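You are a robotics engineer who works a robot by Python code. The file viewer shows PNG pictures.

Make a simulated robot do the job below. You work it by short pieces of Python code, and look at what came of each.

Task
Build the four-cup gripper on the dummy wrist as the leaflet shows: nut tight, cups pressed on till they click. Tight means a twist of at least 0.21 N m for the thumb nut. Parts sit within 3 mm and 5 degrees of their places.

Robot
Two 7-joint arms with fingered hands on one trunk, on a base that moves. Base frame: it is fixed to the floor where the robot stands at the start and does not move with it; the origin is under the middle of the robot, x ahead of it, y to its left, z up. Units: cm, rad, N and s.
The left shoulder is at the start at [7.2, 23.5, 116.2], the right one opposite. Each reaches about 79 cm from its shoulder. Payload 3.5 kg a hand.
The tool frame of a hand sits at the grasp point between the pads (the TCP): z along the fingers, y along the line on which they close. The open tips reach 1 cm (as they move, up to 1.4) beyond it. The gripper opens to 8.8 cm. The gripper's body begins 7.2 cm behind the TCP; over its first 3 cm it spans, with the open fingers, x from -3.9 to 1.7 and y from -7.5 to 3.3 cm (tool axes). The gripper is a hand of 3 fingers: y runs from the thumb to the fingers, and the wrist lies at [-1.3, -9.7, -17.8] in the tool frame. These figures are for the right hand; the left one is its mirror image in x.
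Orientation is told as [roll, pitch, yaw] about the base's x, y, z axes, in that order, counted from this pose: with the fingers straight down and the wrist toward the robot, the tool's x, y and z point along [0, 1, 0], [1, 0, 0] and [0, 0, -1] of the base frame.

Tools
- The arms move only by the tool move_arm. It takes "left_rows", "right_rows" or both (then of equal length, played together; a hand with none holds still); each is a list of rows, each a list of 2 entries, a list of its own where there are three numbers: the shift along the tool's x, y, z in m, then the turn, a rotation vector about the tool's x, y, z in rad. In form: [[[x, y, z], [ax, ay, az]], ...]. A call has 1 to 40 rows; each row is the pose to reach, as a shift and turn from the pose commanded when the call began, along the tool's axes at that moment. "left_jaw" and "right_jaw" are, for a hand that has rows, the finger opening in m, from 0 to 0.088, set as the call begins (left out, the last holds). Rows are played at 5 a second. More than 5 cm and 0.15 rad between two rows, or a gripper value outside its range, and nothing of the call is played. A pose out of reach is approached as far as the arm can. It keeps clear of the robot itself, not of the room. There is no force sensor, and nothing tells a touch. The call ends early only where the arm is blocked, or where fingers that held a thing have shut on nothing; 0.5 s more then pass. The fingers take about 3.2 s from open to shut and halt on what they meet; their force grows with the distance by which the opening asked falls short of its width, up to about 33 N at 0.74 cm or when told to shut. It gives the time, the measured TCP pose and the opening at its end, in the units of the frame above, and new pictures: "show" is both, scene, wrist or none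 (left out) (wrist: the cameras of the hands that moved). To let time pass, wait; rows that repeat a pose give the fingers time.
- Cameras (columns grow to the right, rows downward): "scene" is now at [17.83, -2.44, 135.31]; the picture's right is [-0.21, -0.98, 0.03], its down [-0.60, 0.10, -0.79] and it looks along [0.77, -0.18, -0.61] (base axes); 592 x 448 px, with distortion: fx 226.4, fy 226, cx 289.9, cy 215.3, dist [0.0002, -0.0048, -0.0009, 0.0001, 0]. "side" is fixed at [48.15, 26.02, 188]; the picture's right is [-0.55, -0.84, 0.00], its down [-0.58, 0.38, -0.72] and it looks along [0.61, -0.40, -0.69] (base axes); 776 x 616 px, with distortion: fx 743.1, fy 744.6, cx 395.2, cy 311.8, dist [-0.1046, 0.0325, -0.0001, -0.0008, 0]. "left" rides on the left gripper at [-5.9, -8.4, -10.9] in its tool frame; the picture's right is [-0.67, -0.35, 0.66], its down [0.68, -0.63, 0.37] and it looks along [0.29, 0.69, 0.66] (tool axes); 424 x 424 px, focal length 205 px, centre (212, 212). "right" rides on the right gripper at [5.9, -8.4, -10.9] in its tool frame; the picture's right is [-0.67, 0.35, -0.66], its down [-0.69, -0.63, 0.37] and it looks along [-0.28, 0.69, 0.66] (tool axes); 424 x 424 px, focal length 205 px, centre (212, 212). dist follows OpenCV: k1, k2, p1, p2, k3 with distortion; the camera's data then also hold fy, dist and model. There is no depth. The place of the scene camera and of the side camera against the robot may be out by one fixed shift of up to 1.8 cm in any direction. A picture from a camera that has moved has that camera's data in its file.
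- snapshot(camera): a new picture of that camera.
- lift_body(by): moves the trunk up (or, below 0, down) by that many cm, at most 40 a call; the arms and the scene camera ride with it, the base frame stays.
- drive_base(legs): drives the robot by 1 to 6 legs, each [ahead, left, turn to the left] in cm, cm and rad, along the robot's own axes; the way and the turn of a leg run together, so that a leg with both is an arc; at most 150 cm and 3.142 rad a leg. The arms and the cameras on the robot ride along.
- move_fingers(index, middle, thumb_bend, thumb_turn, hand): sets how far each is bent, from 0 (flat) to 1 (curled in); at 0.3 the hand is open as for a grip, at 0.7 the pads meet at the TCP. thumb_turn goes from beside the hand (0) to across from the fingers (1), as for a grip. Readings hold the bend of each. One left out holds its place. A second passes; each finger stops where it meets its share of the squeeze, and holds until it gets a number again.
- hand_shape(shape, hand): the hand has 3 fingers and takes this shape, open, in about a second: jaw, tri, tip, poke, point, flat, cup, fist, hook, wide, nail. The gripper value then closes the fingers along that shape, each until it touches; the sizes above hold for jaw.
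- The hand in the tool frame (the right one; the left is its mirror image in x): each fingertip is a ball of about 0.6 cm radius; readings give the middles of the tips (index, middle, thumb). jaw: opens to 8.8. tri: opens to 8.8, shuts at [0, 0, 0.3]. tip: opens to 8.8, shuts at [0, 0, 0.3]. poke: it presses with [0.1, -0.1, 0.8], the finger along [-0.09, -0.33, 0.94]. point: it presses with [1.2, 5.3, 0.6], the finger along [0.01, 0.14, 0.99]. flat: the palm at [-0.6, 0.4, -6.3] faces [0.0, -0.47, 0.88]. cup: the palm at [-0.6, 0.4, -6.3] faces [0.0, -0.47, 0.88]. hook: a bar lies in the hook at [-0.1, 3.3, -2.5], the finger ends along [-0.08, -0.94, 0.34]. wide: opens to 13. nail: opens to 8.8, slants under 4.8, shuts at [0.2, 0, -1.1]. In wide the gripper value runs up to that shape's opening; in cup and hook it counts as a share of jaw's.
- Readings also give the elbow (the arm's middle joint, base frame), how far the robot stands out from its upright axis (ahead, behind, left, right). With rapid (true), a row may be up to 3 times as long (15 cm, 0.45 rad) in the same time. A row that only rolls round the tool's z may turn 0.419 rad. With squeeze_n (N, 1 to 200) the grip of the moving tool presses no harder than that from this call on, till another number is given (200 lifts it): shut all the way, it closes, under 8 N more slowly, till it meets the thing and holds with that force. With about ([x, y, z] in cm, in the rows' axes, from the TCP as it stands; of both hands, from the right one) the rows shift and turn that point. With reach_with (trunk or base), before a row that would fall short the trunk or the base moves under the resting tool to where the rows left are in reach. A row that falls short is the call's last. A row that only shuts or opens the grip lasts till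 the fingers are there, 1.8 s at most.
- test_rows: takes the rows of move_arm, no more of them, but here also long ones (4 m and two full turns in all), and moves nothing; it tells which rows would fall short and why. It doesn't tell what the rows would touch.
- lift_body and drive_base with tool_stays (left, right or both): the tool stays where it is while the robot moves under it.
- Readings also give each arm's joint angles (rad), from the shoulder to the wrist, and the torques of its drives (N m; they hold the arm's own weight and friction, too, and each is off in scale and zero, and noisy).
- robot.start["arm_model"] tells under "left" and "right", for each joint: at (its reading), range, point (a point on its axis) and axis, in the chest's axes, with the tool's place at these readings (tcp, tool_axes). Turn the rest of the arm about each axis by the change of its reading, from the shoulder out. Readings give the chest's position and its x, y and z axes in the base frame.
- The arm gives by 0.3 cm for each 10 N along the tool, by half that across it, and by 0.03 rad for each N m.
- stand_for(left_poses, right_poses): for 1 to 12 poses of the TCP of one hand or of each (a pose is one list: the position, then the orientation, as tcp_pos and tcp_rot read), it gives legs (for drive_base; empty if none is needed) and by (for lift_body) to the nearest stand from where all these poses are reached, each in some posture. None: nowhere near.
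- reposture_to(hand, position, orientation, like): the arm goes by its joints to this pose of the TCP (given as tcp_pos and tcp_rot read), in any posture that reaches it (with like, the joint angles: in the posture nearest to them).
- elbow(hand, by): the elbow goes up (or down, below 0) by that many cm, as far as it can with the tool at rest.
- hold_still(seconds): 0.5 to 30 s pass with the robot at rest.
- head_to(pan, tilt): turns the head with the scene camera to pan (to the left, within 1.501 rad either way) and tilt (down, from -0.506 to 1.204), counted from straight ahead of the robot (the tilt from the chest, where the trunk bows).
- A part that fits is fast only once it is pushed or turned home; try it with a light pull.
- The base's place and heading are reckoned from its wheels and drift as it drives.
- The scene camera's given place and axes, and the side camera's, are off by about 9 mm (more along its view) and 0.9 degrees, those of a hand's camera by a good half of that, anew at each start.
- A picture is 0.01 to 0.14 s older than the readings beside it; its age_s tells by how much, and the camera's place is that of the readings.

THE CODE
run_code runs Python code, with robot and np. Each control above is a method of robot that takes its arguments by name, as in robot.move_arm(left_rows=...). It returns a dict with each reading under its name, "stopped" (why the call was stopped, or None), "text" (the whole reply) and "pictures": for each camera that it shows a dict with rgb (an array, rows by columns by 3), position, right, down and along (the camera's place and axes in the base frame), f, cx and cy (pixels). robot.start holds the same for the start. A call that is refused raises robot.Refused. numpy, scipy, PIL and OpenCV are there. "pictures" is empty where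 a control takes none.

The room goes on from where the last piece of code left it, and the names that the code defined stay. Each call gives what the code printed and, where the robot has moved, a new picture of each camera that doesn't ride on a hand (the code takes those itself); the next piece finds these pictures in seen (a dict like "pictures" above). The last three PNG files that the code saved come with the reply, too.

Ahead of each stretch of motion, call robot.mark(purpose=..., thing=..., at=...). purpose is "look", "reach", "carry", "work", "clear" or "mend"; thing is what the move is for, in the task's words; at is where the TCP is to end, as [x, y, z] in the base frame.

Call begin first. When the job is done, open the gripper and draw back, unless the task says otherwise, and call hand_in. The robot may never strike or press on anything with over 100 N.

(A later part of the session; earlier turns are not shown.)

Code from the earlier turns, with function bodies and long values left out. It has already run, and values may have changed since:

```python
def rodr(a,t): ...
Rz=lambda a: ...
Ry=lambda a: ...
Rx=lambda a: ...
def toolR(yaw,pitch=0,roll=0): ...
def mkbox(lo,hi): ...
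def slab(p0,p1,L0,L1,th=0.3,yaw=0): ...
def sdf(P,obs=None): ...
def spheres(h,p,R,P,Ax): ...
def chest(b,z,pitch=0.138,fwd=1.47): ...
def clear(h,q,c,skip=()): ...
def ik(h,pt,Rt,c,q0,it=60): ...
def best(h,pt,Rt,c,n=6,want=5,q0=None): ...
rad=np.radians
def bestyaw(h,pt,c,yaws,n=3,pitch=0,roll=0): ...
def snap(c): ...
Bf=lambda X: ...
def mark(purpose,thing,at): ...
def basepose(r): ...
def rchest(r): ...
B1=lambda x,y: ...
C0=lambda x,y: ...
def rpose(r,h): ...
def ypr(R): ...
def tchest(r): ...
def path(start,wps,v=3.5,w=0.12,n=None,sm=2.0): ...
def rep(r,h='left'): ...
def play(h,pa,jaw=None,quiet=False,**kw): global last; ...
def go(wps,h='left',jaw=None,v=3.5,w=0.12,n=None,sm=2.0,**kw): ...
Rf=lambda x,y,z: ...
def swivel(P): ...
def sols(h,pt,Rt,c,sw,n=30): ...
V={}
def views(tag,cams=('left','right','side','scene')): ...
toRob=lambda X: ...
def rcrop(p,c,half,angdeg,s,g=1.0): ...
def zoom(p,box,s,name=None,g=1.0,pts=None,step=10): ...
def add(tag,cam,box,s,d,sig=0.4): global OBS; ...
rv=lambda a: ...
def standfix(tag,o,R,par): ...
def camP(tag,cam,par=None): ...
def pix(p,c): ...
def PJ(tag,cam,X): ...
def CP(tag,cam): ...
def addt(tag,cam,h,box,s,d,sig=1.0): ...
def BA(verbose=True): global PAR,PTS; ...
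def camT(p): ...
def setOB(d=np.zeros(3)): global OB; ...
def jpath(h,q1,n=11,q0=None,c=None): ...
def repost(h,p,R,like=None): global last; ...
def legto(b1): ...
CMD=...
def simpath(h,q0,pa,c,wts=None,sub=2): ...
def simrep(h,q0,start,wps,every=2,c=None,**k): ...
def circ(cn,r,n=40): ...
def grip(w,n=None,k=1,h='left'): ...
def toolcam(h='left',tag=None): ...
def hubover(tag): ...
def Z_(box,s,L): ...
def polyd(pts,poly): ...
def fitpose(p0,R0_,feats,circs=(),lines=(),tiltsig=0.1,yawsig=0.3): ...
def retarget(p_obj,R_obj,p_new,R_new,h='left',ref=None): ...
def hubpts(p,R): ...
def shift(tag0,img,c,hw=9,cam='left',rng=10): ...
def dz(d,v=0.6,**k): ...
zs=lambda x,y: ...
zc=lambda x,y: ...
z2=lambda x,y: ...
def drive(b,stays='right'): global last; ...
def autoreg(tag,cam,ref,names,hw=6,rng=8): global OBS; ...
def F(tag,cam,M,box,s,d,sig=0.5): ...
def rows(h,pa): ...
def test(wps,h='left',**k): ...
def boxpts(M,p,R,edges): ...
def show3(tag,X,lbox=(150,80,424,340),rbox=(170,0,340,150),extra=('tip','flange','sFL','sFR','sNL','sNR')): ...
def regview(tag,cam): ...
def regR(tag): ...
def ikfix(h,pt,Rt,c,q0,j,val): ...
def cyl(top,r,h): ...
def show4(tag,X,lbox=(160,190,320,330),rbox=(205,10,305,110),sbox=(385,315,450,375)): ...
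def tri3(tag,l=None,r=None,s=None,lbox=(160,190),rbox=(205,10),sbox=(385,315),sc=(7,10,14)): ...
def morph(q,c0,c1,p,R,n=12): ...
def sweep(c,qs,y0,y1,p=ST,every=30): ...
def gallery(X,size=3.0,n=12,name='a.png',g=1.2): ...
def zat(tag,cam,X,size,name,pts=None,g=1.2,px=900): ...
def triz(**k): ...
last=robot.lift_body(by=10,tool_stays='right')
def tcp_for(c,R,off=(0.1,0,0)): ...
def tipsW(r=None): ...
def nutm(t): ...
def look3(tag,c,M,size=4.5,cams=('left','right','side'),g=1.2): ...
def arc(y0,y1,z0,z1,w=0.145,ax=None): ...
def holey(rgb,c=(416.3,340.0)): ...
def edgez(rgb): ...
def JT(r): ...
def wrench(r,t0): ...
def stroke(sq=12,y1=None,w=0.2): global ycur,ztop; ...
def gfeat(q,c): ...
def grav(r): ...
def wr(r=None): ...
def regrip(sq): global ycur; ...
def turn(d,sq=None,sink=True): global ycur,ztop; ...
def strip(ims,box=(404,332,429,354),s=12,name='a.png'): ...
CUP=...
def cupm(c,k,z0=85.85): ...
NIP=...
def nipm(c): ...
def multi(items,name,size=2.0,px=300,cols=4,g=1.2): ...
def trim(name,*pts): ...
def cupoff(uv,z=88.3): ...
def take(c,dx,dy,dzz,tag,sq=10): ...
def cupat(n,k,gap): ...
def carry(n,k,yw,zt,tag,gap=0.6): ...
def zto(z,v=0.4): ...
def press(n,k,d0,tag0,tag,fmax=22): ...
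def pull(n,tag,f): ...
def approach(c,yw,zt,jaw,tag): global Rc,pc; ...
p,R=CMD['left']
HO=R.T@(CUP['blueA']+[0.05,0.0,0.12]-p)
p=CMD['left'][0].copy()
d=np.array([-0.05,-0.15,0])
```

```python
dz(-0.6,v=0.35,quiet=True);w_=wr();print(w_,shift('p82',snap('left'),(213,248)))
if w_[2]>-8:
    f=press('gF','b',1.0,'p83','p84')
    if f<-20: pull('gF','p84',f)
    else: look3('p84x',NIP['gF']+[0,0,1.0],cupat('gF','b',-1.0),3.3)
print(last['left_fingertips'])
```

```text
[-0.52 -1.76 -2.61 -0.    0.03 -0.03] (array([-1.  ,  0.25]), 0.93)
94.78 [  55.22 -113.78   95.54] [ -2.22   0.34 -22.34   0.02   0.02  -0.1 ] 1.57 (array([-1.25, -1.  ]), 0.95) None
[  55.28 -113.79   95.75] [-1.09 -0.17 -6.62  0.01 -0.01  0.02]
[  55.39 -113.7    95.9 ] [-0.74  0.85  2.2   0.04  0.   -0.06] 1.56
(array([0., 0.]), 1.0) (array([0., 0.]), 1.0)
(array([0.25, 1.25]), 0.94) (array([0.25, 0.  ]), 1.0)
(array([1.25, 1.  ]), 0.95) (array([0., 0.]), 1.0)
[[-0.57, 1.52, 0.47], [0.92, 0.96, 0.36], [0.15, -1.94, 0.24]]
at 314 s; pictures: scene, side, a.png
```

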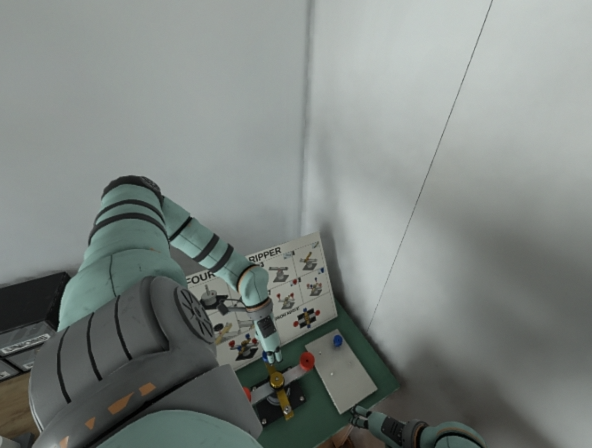

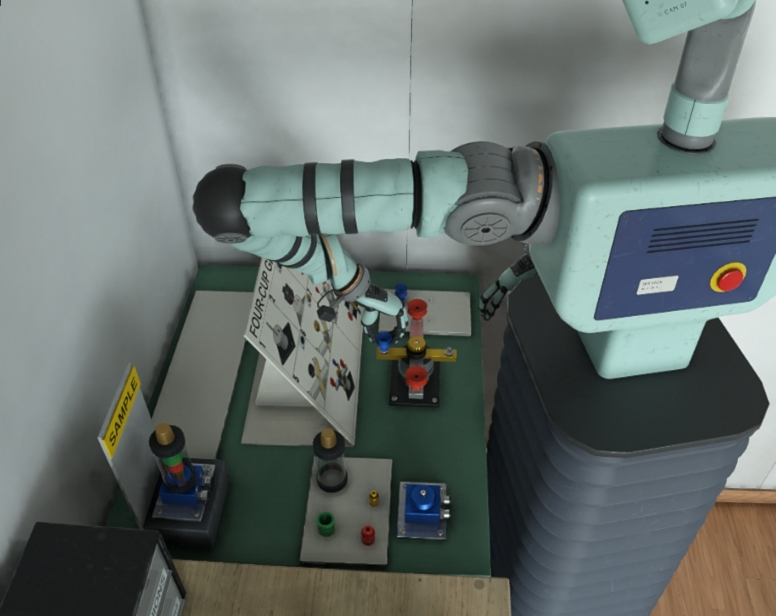

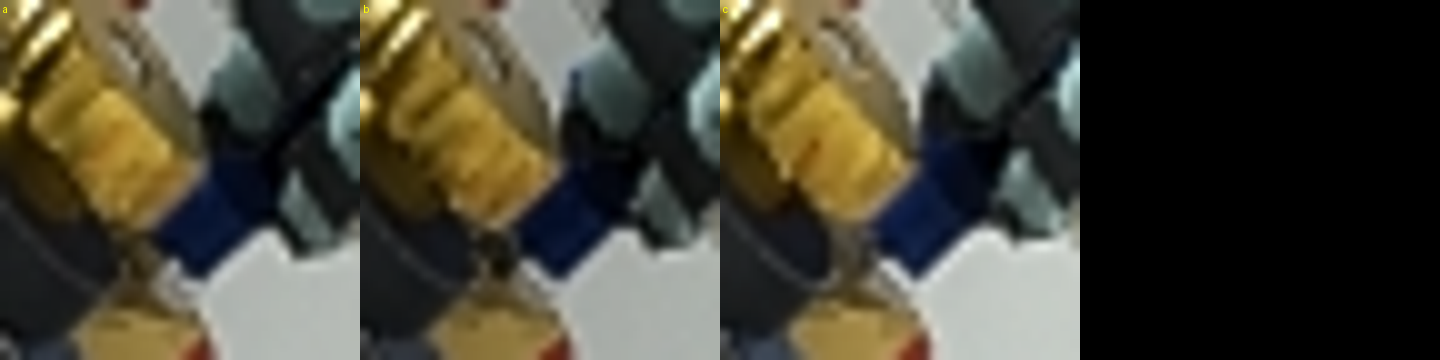

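```python
dz(0.2,v=0.2,quiet=True);print(rpose(last,'left')[0],wr(),last['left_opening'])
look3('p85',NIP['gF']+[0,0,0.5],cupat('gF','b',-1.0),3.3)
us=PJ('p85','side',(NIP['gF']+[0,0,1.2])[None])[0]
print(shift('p84a',V['p85']['left'],(210,250)),shift('p84a',V['p85']['side'],us,5,'side',5))
```

```text
[  55.32 -113.78   96.08] [ 1.16  0.7   4.51 -0.01  0.04 -0.  ] 1.53
lBL [-0.5   0.25] 0.98; sNL [-1.  0.] 0.97; sNR [-1.5  0. ] 0.86; sFR [-0.75 -0.25] 0.8; picL [-1.   0.5] 0.99; 
reg p85 right 0.6 [-0.46 -0.68 -0.72  0.71 -0.49 -0.2 ]
a.png p85 left (185, 210) 11
b.png p85 right (244, 49) 19
c.png p85 side (365, 325) 25
(array([3. , 0.5]), 0.86) (array([0., 0.]), 1.0)
at 315 s; pictures: scene, side, a.png, b.png, c.png
```

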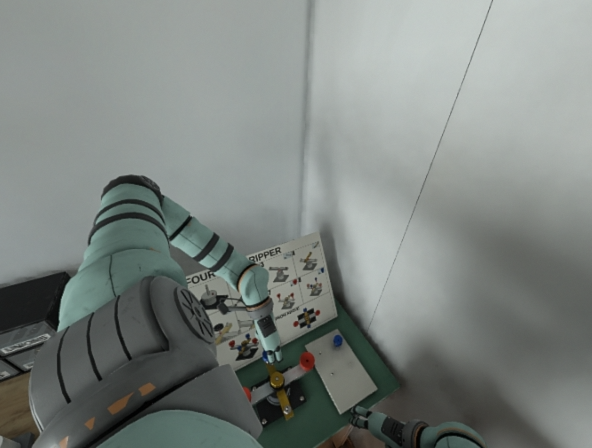

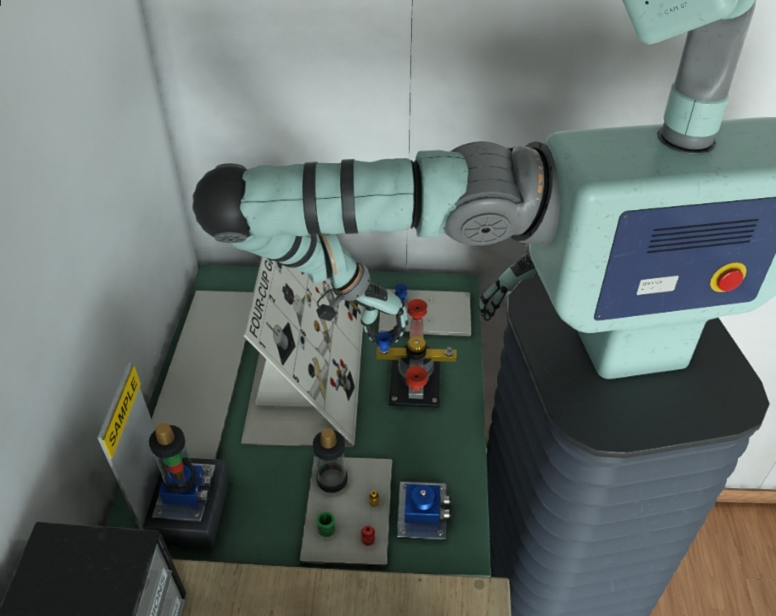

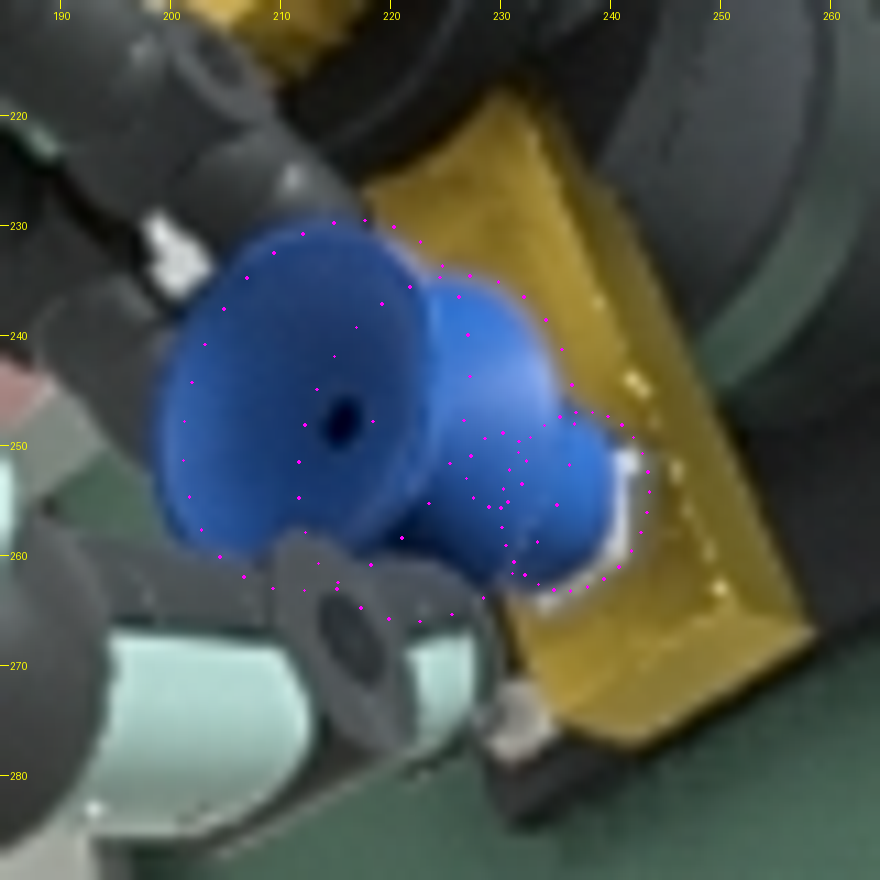

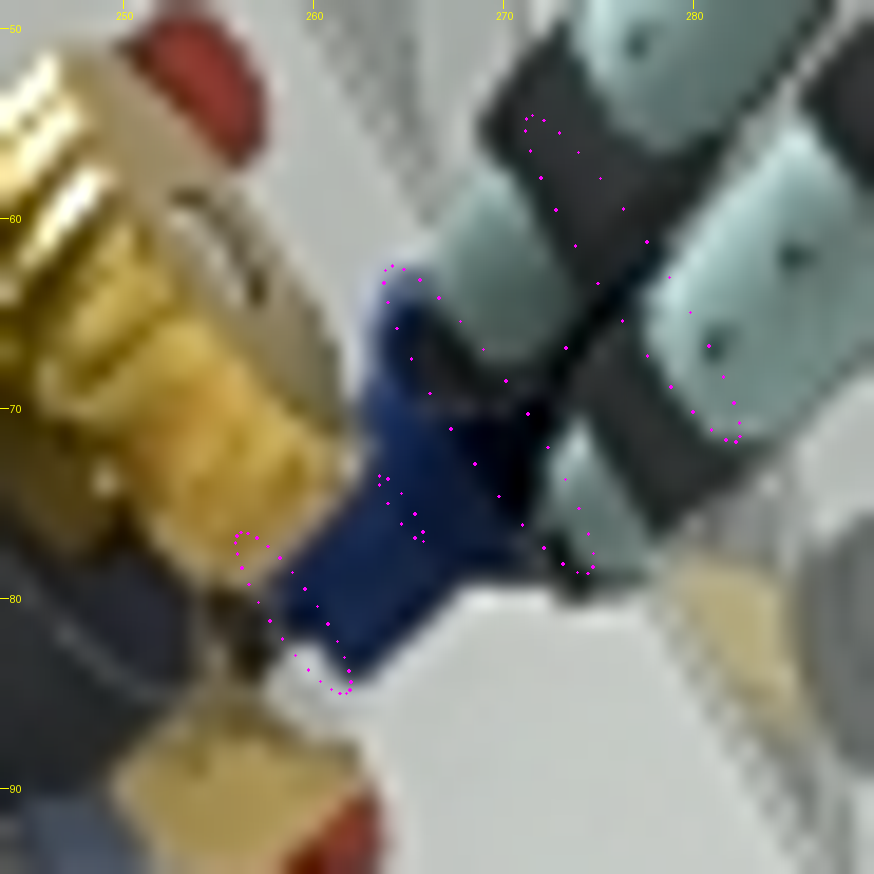

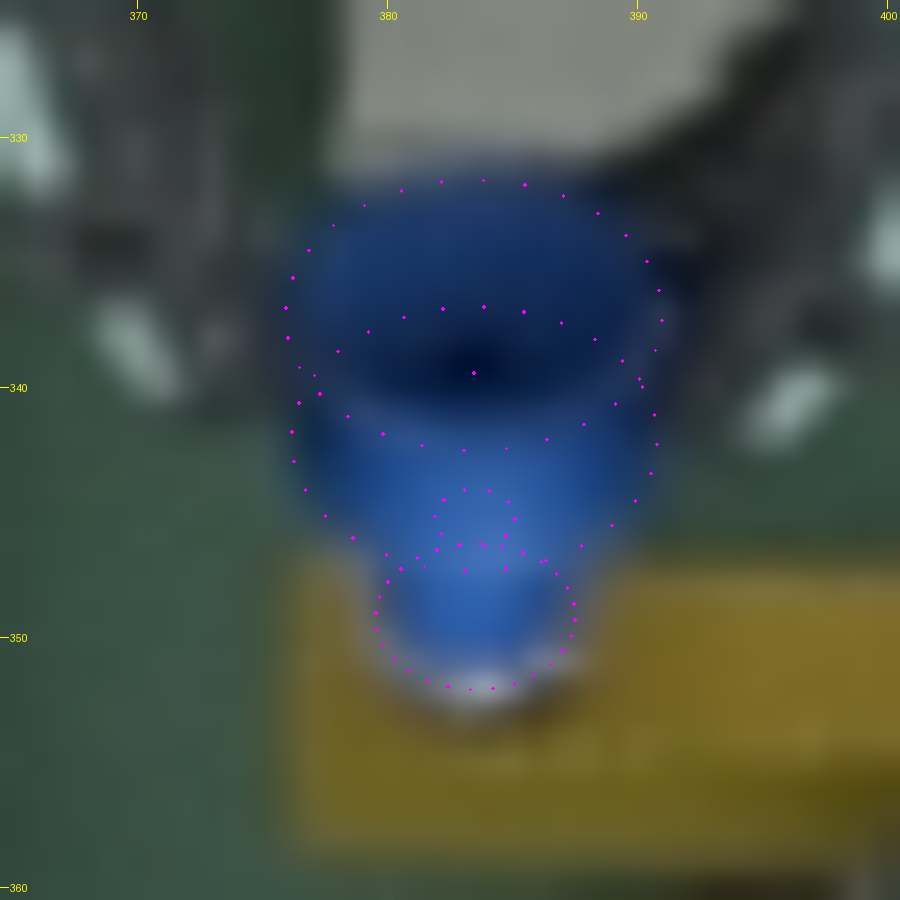

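```python
mark('clear','blue cup',CMD['left'][0]+[0,0,3])
grip(4.0,10)
CB=np.array([0.13,-0.15,0])
q=np.array(last['left_joint angles']);e=CMD['left'];R1=toolR(rad(-176));pc=np.r_[CUP['blueB'][:2],88.35]
q,e=simrep('left',q,e,[(np.r_[e[0][:2],99.5],None),(np.r_[pc[:2],98.5],R1),(pc,R1)],every=0)
approach('blueB',-176,99.8,None,'p86')
```

```text
left t 316.0 stop None pos [  55.21 -113.86   96.17] ypr [-172.12   -0.29    0.  ] err [-0.15  0.04  0.  ] open 3.94 bend [0.52, 0.52, 0.53, 1.0]
   q [ 0.32  1.62 -1.23  2.07 -1.2   0.65  1.24] elbow [ 73.03 -96.54 136.03] chestz 136.18 clear (4.6, 'leaf', 18) tq [3.93, 9.46, 3.11, 1.8, 0.24, 0.13, 0.08]
tips [[-0.52, 2.64, 0.25], [0.9, 2.62, 0.32], [-0.01, -2.7, 0.19]]
min clear (3.3, 'leaf', 18) limit margins [1.49 0.91 1.31 0.39 1.47 1.78 1.58] max step [0.08 0.09 0.02 0.12 0.05 0.07 0.06] end [ 0.7   0.93 -1.26  1.25 -1.37  1.06  1.16]
every row is in reach
left t 319.2 stop None pos [  52.86 -134.48   90.55] ypr [-175.9    -0.17    0.06] err [-0.16  0.16 -0.05] open 3.96 bend [0.52, 0.52, 0.53, 1.0]
   q [ 0.72  1.   -1.27  1.36 -1.35  1.04  1.22] elbow [  67.57 -111.95  124.85] chestz 136.24 clear (4.6, 'leaf', 18) tq [10.39, 7.75, 4.44, 1.67, 0.23, 0.08, 0.09]
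a.png p86 left (172, 202) 8
b.png p86 side (379, 265) 20
c.png p86 scene (322, 324) 30
at 319 s; pictures: scene, side, a.png, b.png, c.png
```

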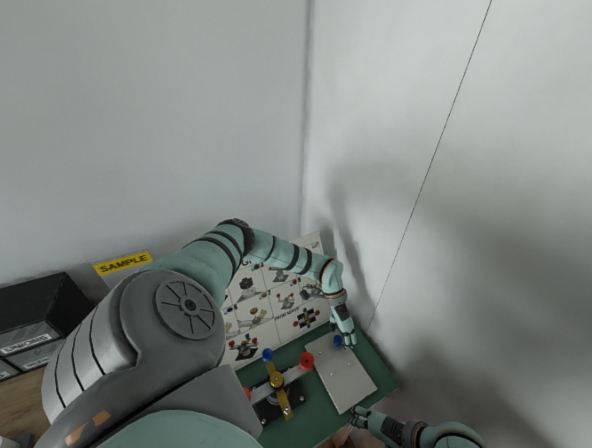

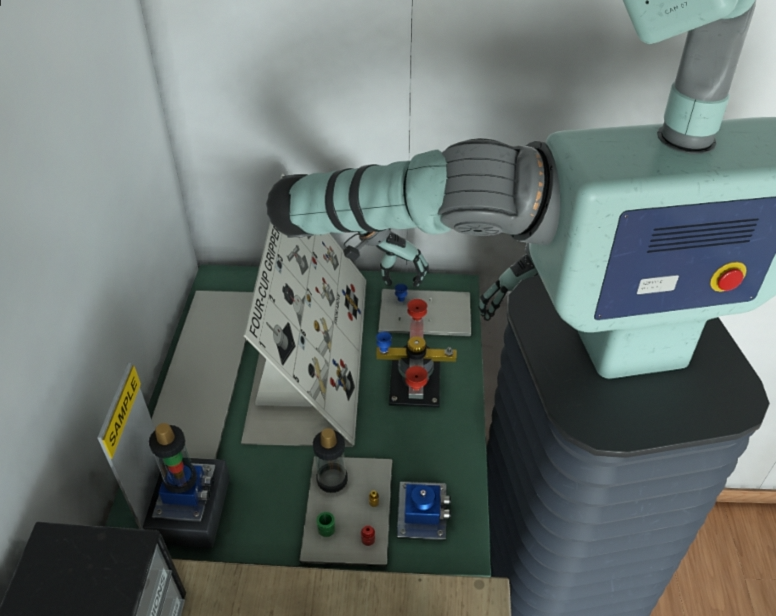

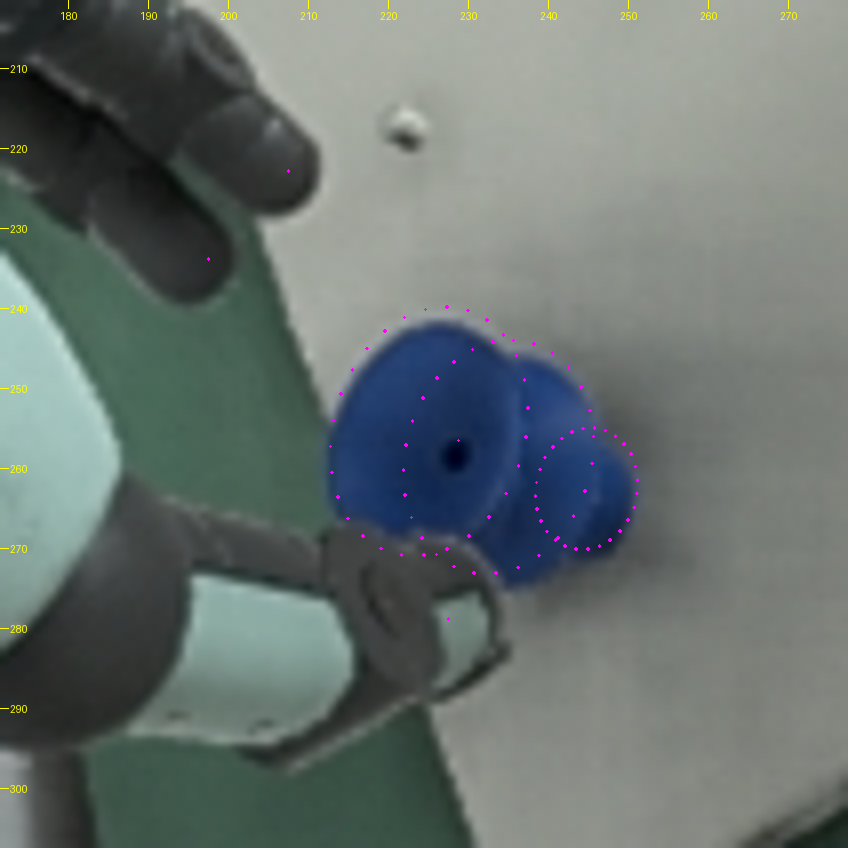

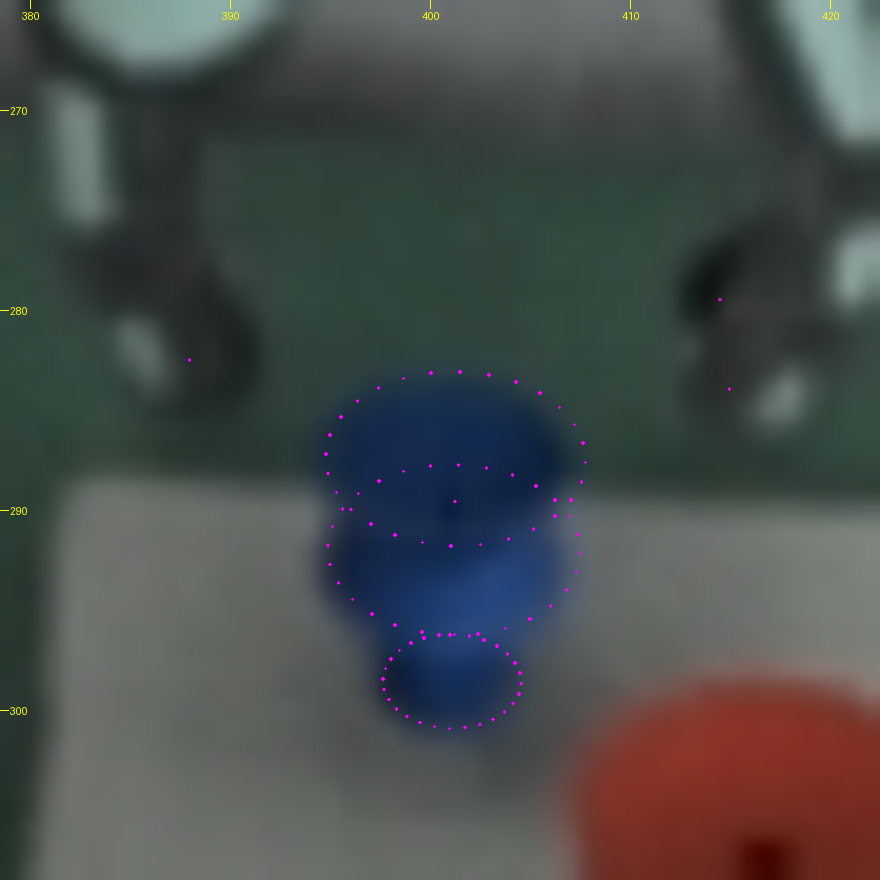

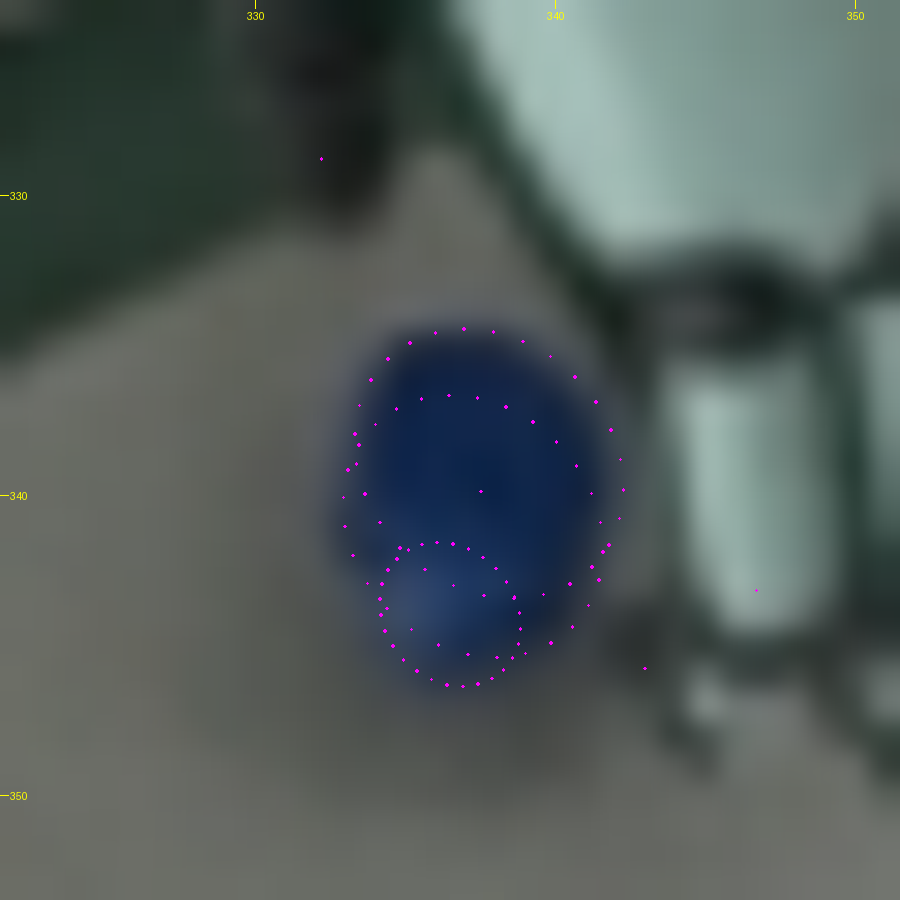

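```python
o=cupoff((456,455))
take('blueB',o[0]-0.3,o[1]-0.05,-2.2,'p87');print(wr())
```

```text
[  53.02 -134.68   88.3 ] tool [ 0.21 -0.15  2.25]
left t 320.5 stop None pos [  53.25 -134.34   88.33] ypr [-175.67   -0.23    0.06] err [ 0.04  0.2  -0.07] open 3.96 bend [0.52, 0.52, 0.53, 1.0]
   q [ 0.7   0.95 -1.27  1.26 -1.34  1.04  1.15] elbow [  66.76 -112.    123.13] chestz 136.24 clear (3.2, 'leaf', 18) tq [9.85, 7.53, 4.13, 1.58, 0.21, 0.1, 0.12]
left t 322.2 stop None pos [  53.24 -134.33   88.34] ypr [-175.9    -0.23   -0.11] err [ 0.03  0.21 -0.06] open 2.04 bend [0.62, 0.61, 0.6, 1.0]
   q [ 0.7   0.95 -1.27  1.27 -1.34  1.04  1.15] elbow [  66.76 -112.    123.13] chestz 136.24 clear (3.2, 'leaf', 18) tq [10.2, 7.2, 4.22, 1.66, 0.3, 0.14, 0.1]
tips [[-0.55, 1.59, 0.33], [0.93, 1.55, 0.31], [0.05, -1.58, 0.16]]
a.png p87 left (157, 194) 8
b.png p87 side (379, 269) 20
c.png p87 scene (322, 325) 30
[-0.16  0.04 -0.24  0.   -0.01  0.01]
at 322 s; pictures: scene, side, a.png, b.png, c.png
```

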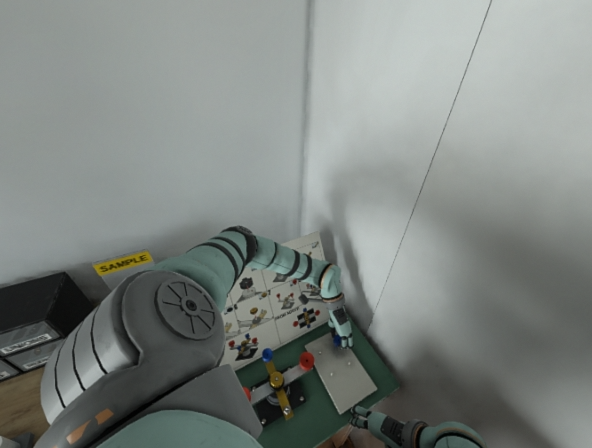

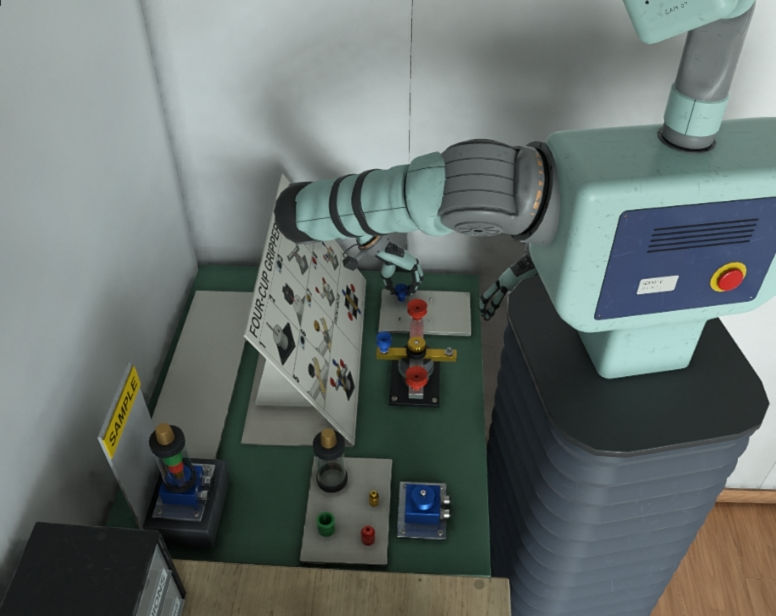

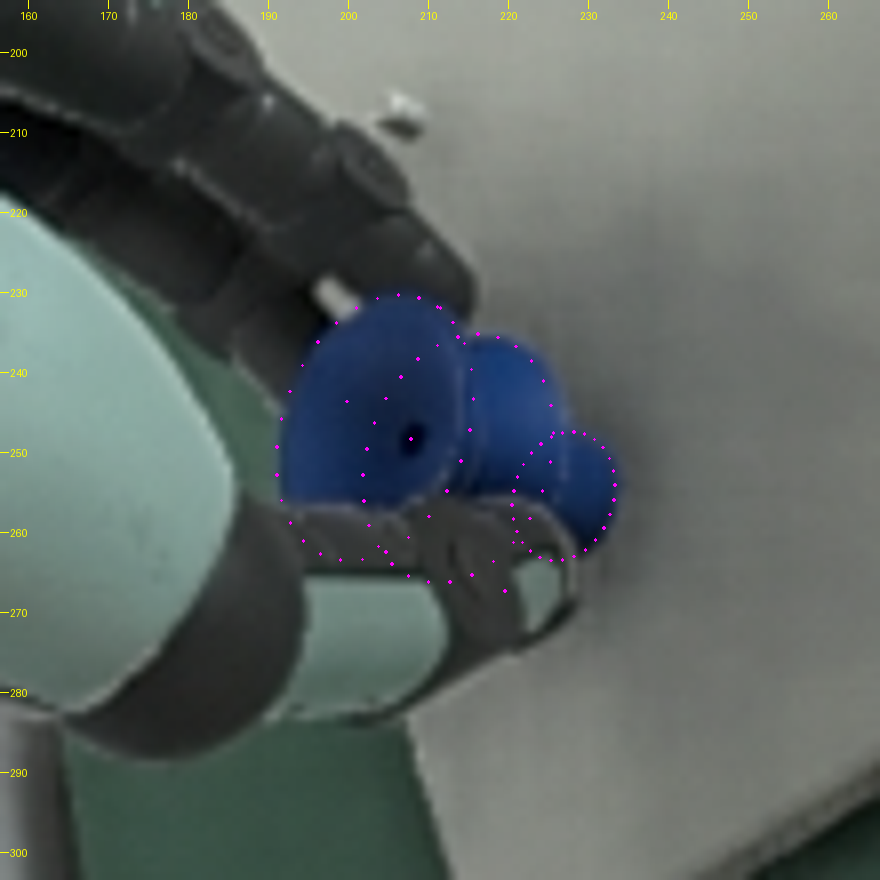

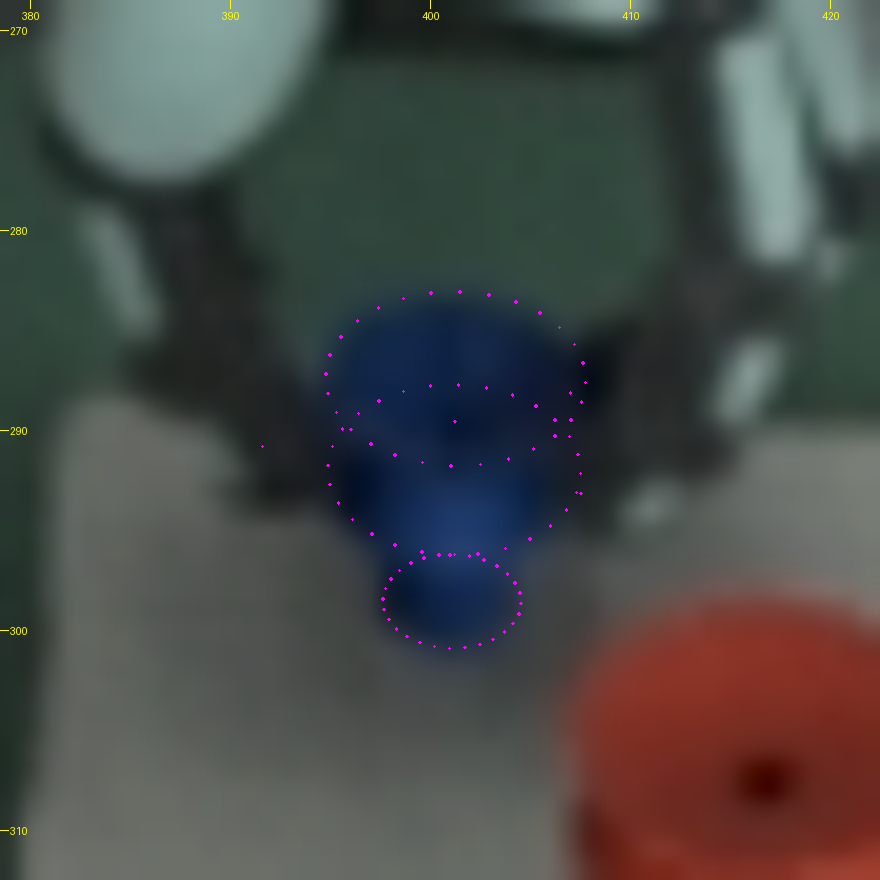

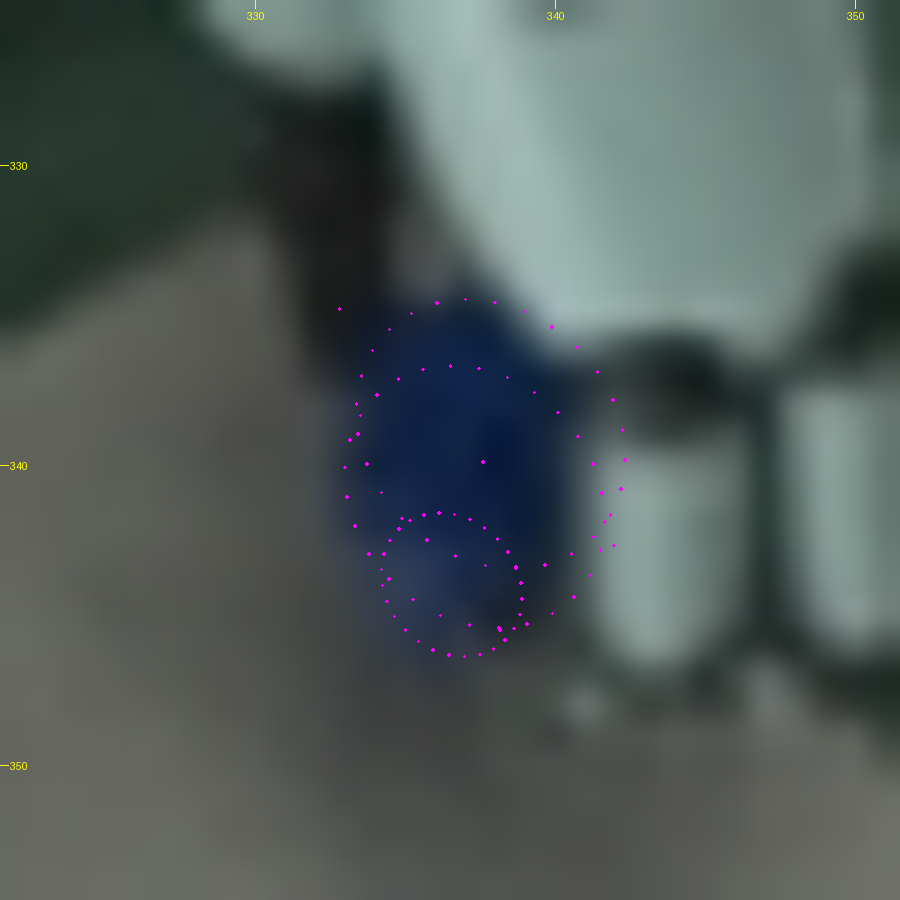

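```python
p,R=CMD['left'];HO=R.T@(CUP['blueB']+[0.03,0.0,0.1]-p);print(HO)
carry('gN','b',-182,100.5,'p88',gap=0.45);print(shift('p87',V['p88']['left'],(208,248)),last['left_fingertips'])
for cm,n in zip(('left','right','side'),'abc'): zat('p88',cm,NIP['gN']+[0,0,1.0],3.3,n+'.png',np.vstack([cupat('gN','b',0.45),circ(NIP['gN']-[0,0,0.9],0.75,12)]))
```

```text
[0.03 0.29 0.  ]
every row is in reach
left t 325.6 stop None pos [  44.17 -113.52   97.32] ypr [178.09  -0.17   0.  ] err [-0.14  0.    0.15] open 1.93 bend [0.62, 0.62, 0.6, 1.0]
   q [ 0.5   1.43 -1.39  2.32 -1.85  0.66  1.89] elbow [  72.51 -100.92  131.87] chestz 136.36 clear (11.2, 'leaf', 21) tq [4.99, 7.18, 2.77, 3.14, 0.16, 0.01, 0.11]
lBL [-0.5  0. ] 0.98; sNL [-1.  0.] 0.97; sNR [-1.5  0. ] 0.79; sFR [-0.75 -0.25] 0.83; picL [-1.    0.25] 0.99; 
reg p88 right 1.0 [-0.59 -0.67 -0.95  0.54 -0.63 -0.08]
a.png p88 left (176, 206) 9
b.png p88 right (193, 8) 10
c.png p88 side (425, 318) 19
(array([1.  , 0.75]), 0.8) [[-0.48, 1.49, 0.33], [0.93, 1.55, 0.31], [0.01, -1.68, 0.23]]
a.png p88 left (187, 216) 11
b.png p88 right (199, 19) 13
c.png p88 side (429, 323) 23
at 326 s; pictures: scene, side, a.png, b.png, c.png
```

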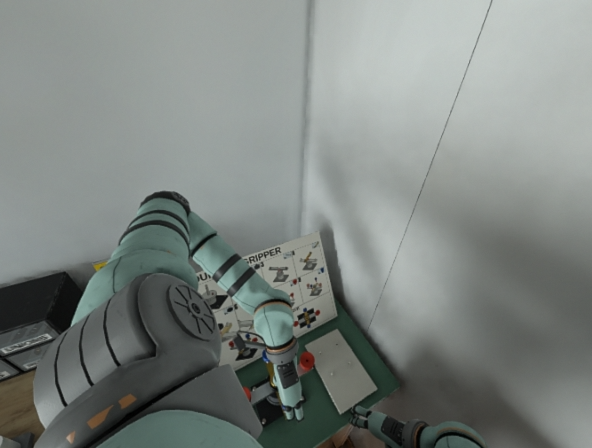

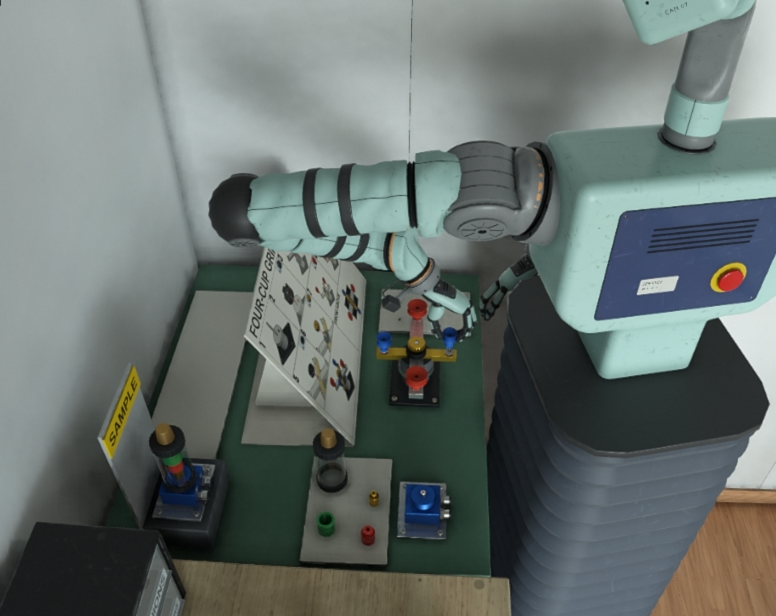

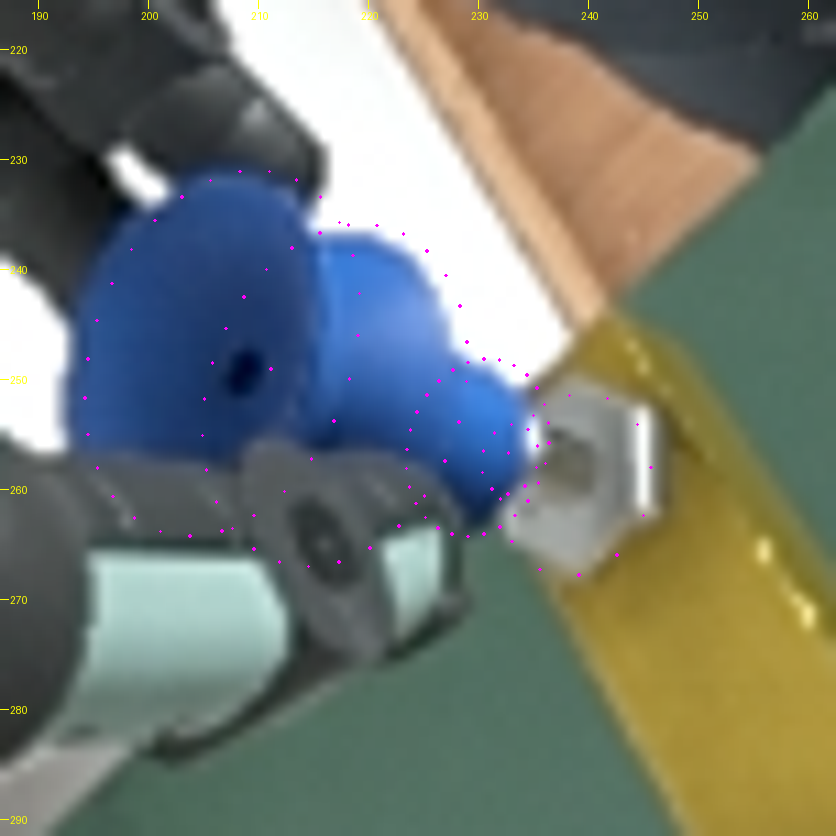

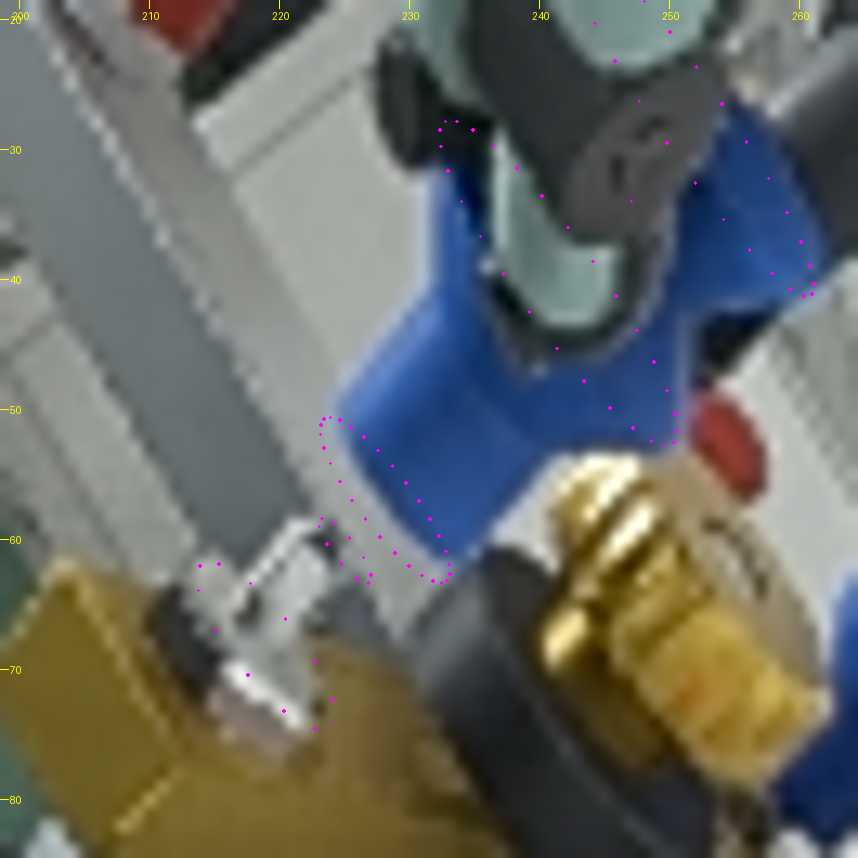

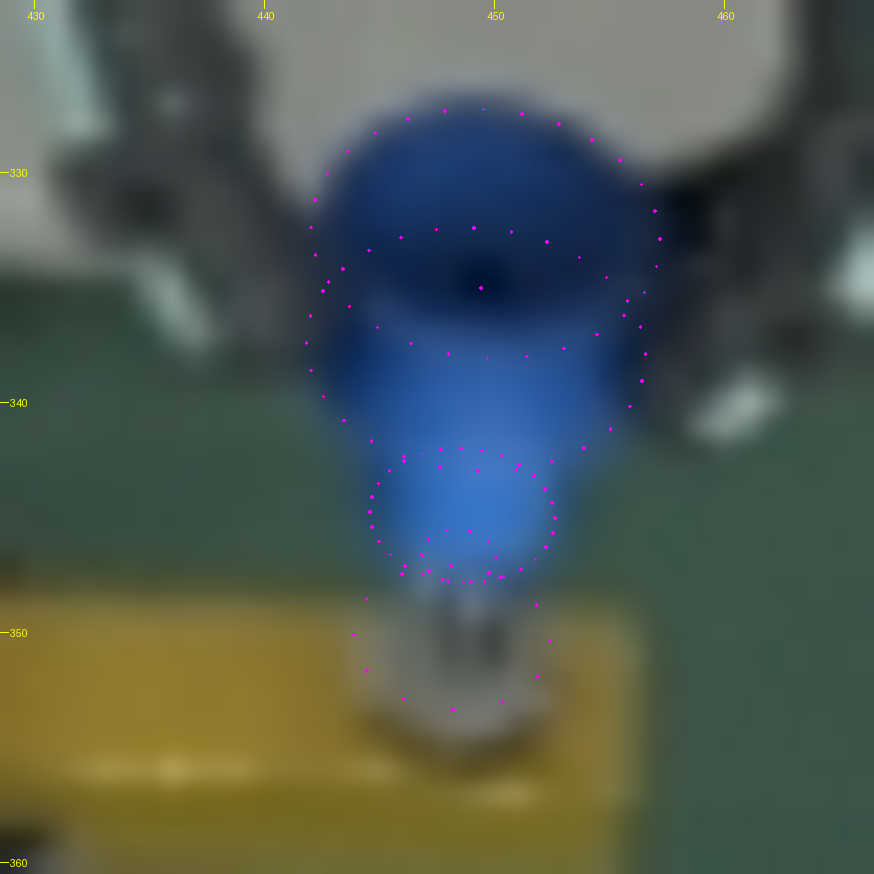

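```python
NIP['gN'][1]=-113.40
dz(np.array([0.04,0.18,-0.3]),v=0.25)
look3('p89',NIP['gN']+[0,0,1.0],np.vstack([cupat('gN','b',0.25),circ(NIP['gN']-[0,0,0.9],0.75,12)]),3.3);print(wr())
```

```text
left t 326.2 stop None pos [  44.35 -113.37   96.99] ypr [178.09  -0.17   0.  ] err [ 0.01 -0.03  0.12] open 1.93 bend [0.62, 0.62, 0.6, 1.0]
   q [ 0.49  1.43 -1.39  2.31 -1.84  0.66  1.88] elbow [  72.47 -100.75  131.74] chestz 136.37 clear (11.1, 'leaf', 21) tq [4.59, 7.06, 2.79, 3.2, 0.15, -0.05, 0.14]
lBL [-0.5   0.25] 0.99; sNL [-1.  0.] 0.97; sNR [-1.25  0.25] 0.86; sFR [-0.5  0. ] 0.84; picL [-1.    0.25] 0.99; 
reg p89 right 0.7 [-0.51 -0.54 -0.96  0.69 -0.61 -0.  ]
a.png p89 left (185, 213) 11
b.png p89 right (198, 17) 13
c.png p89 side (429, 324) 23
[-0.62 -0.05 -1.4   0.02 -0.04  0.05]
at 326 s; pictures: scene, side, a.png, b.png, c.png
```

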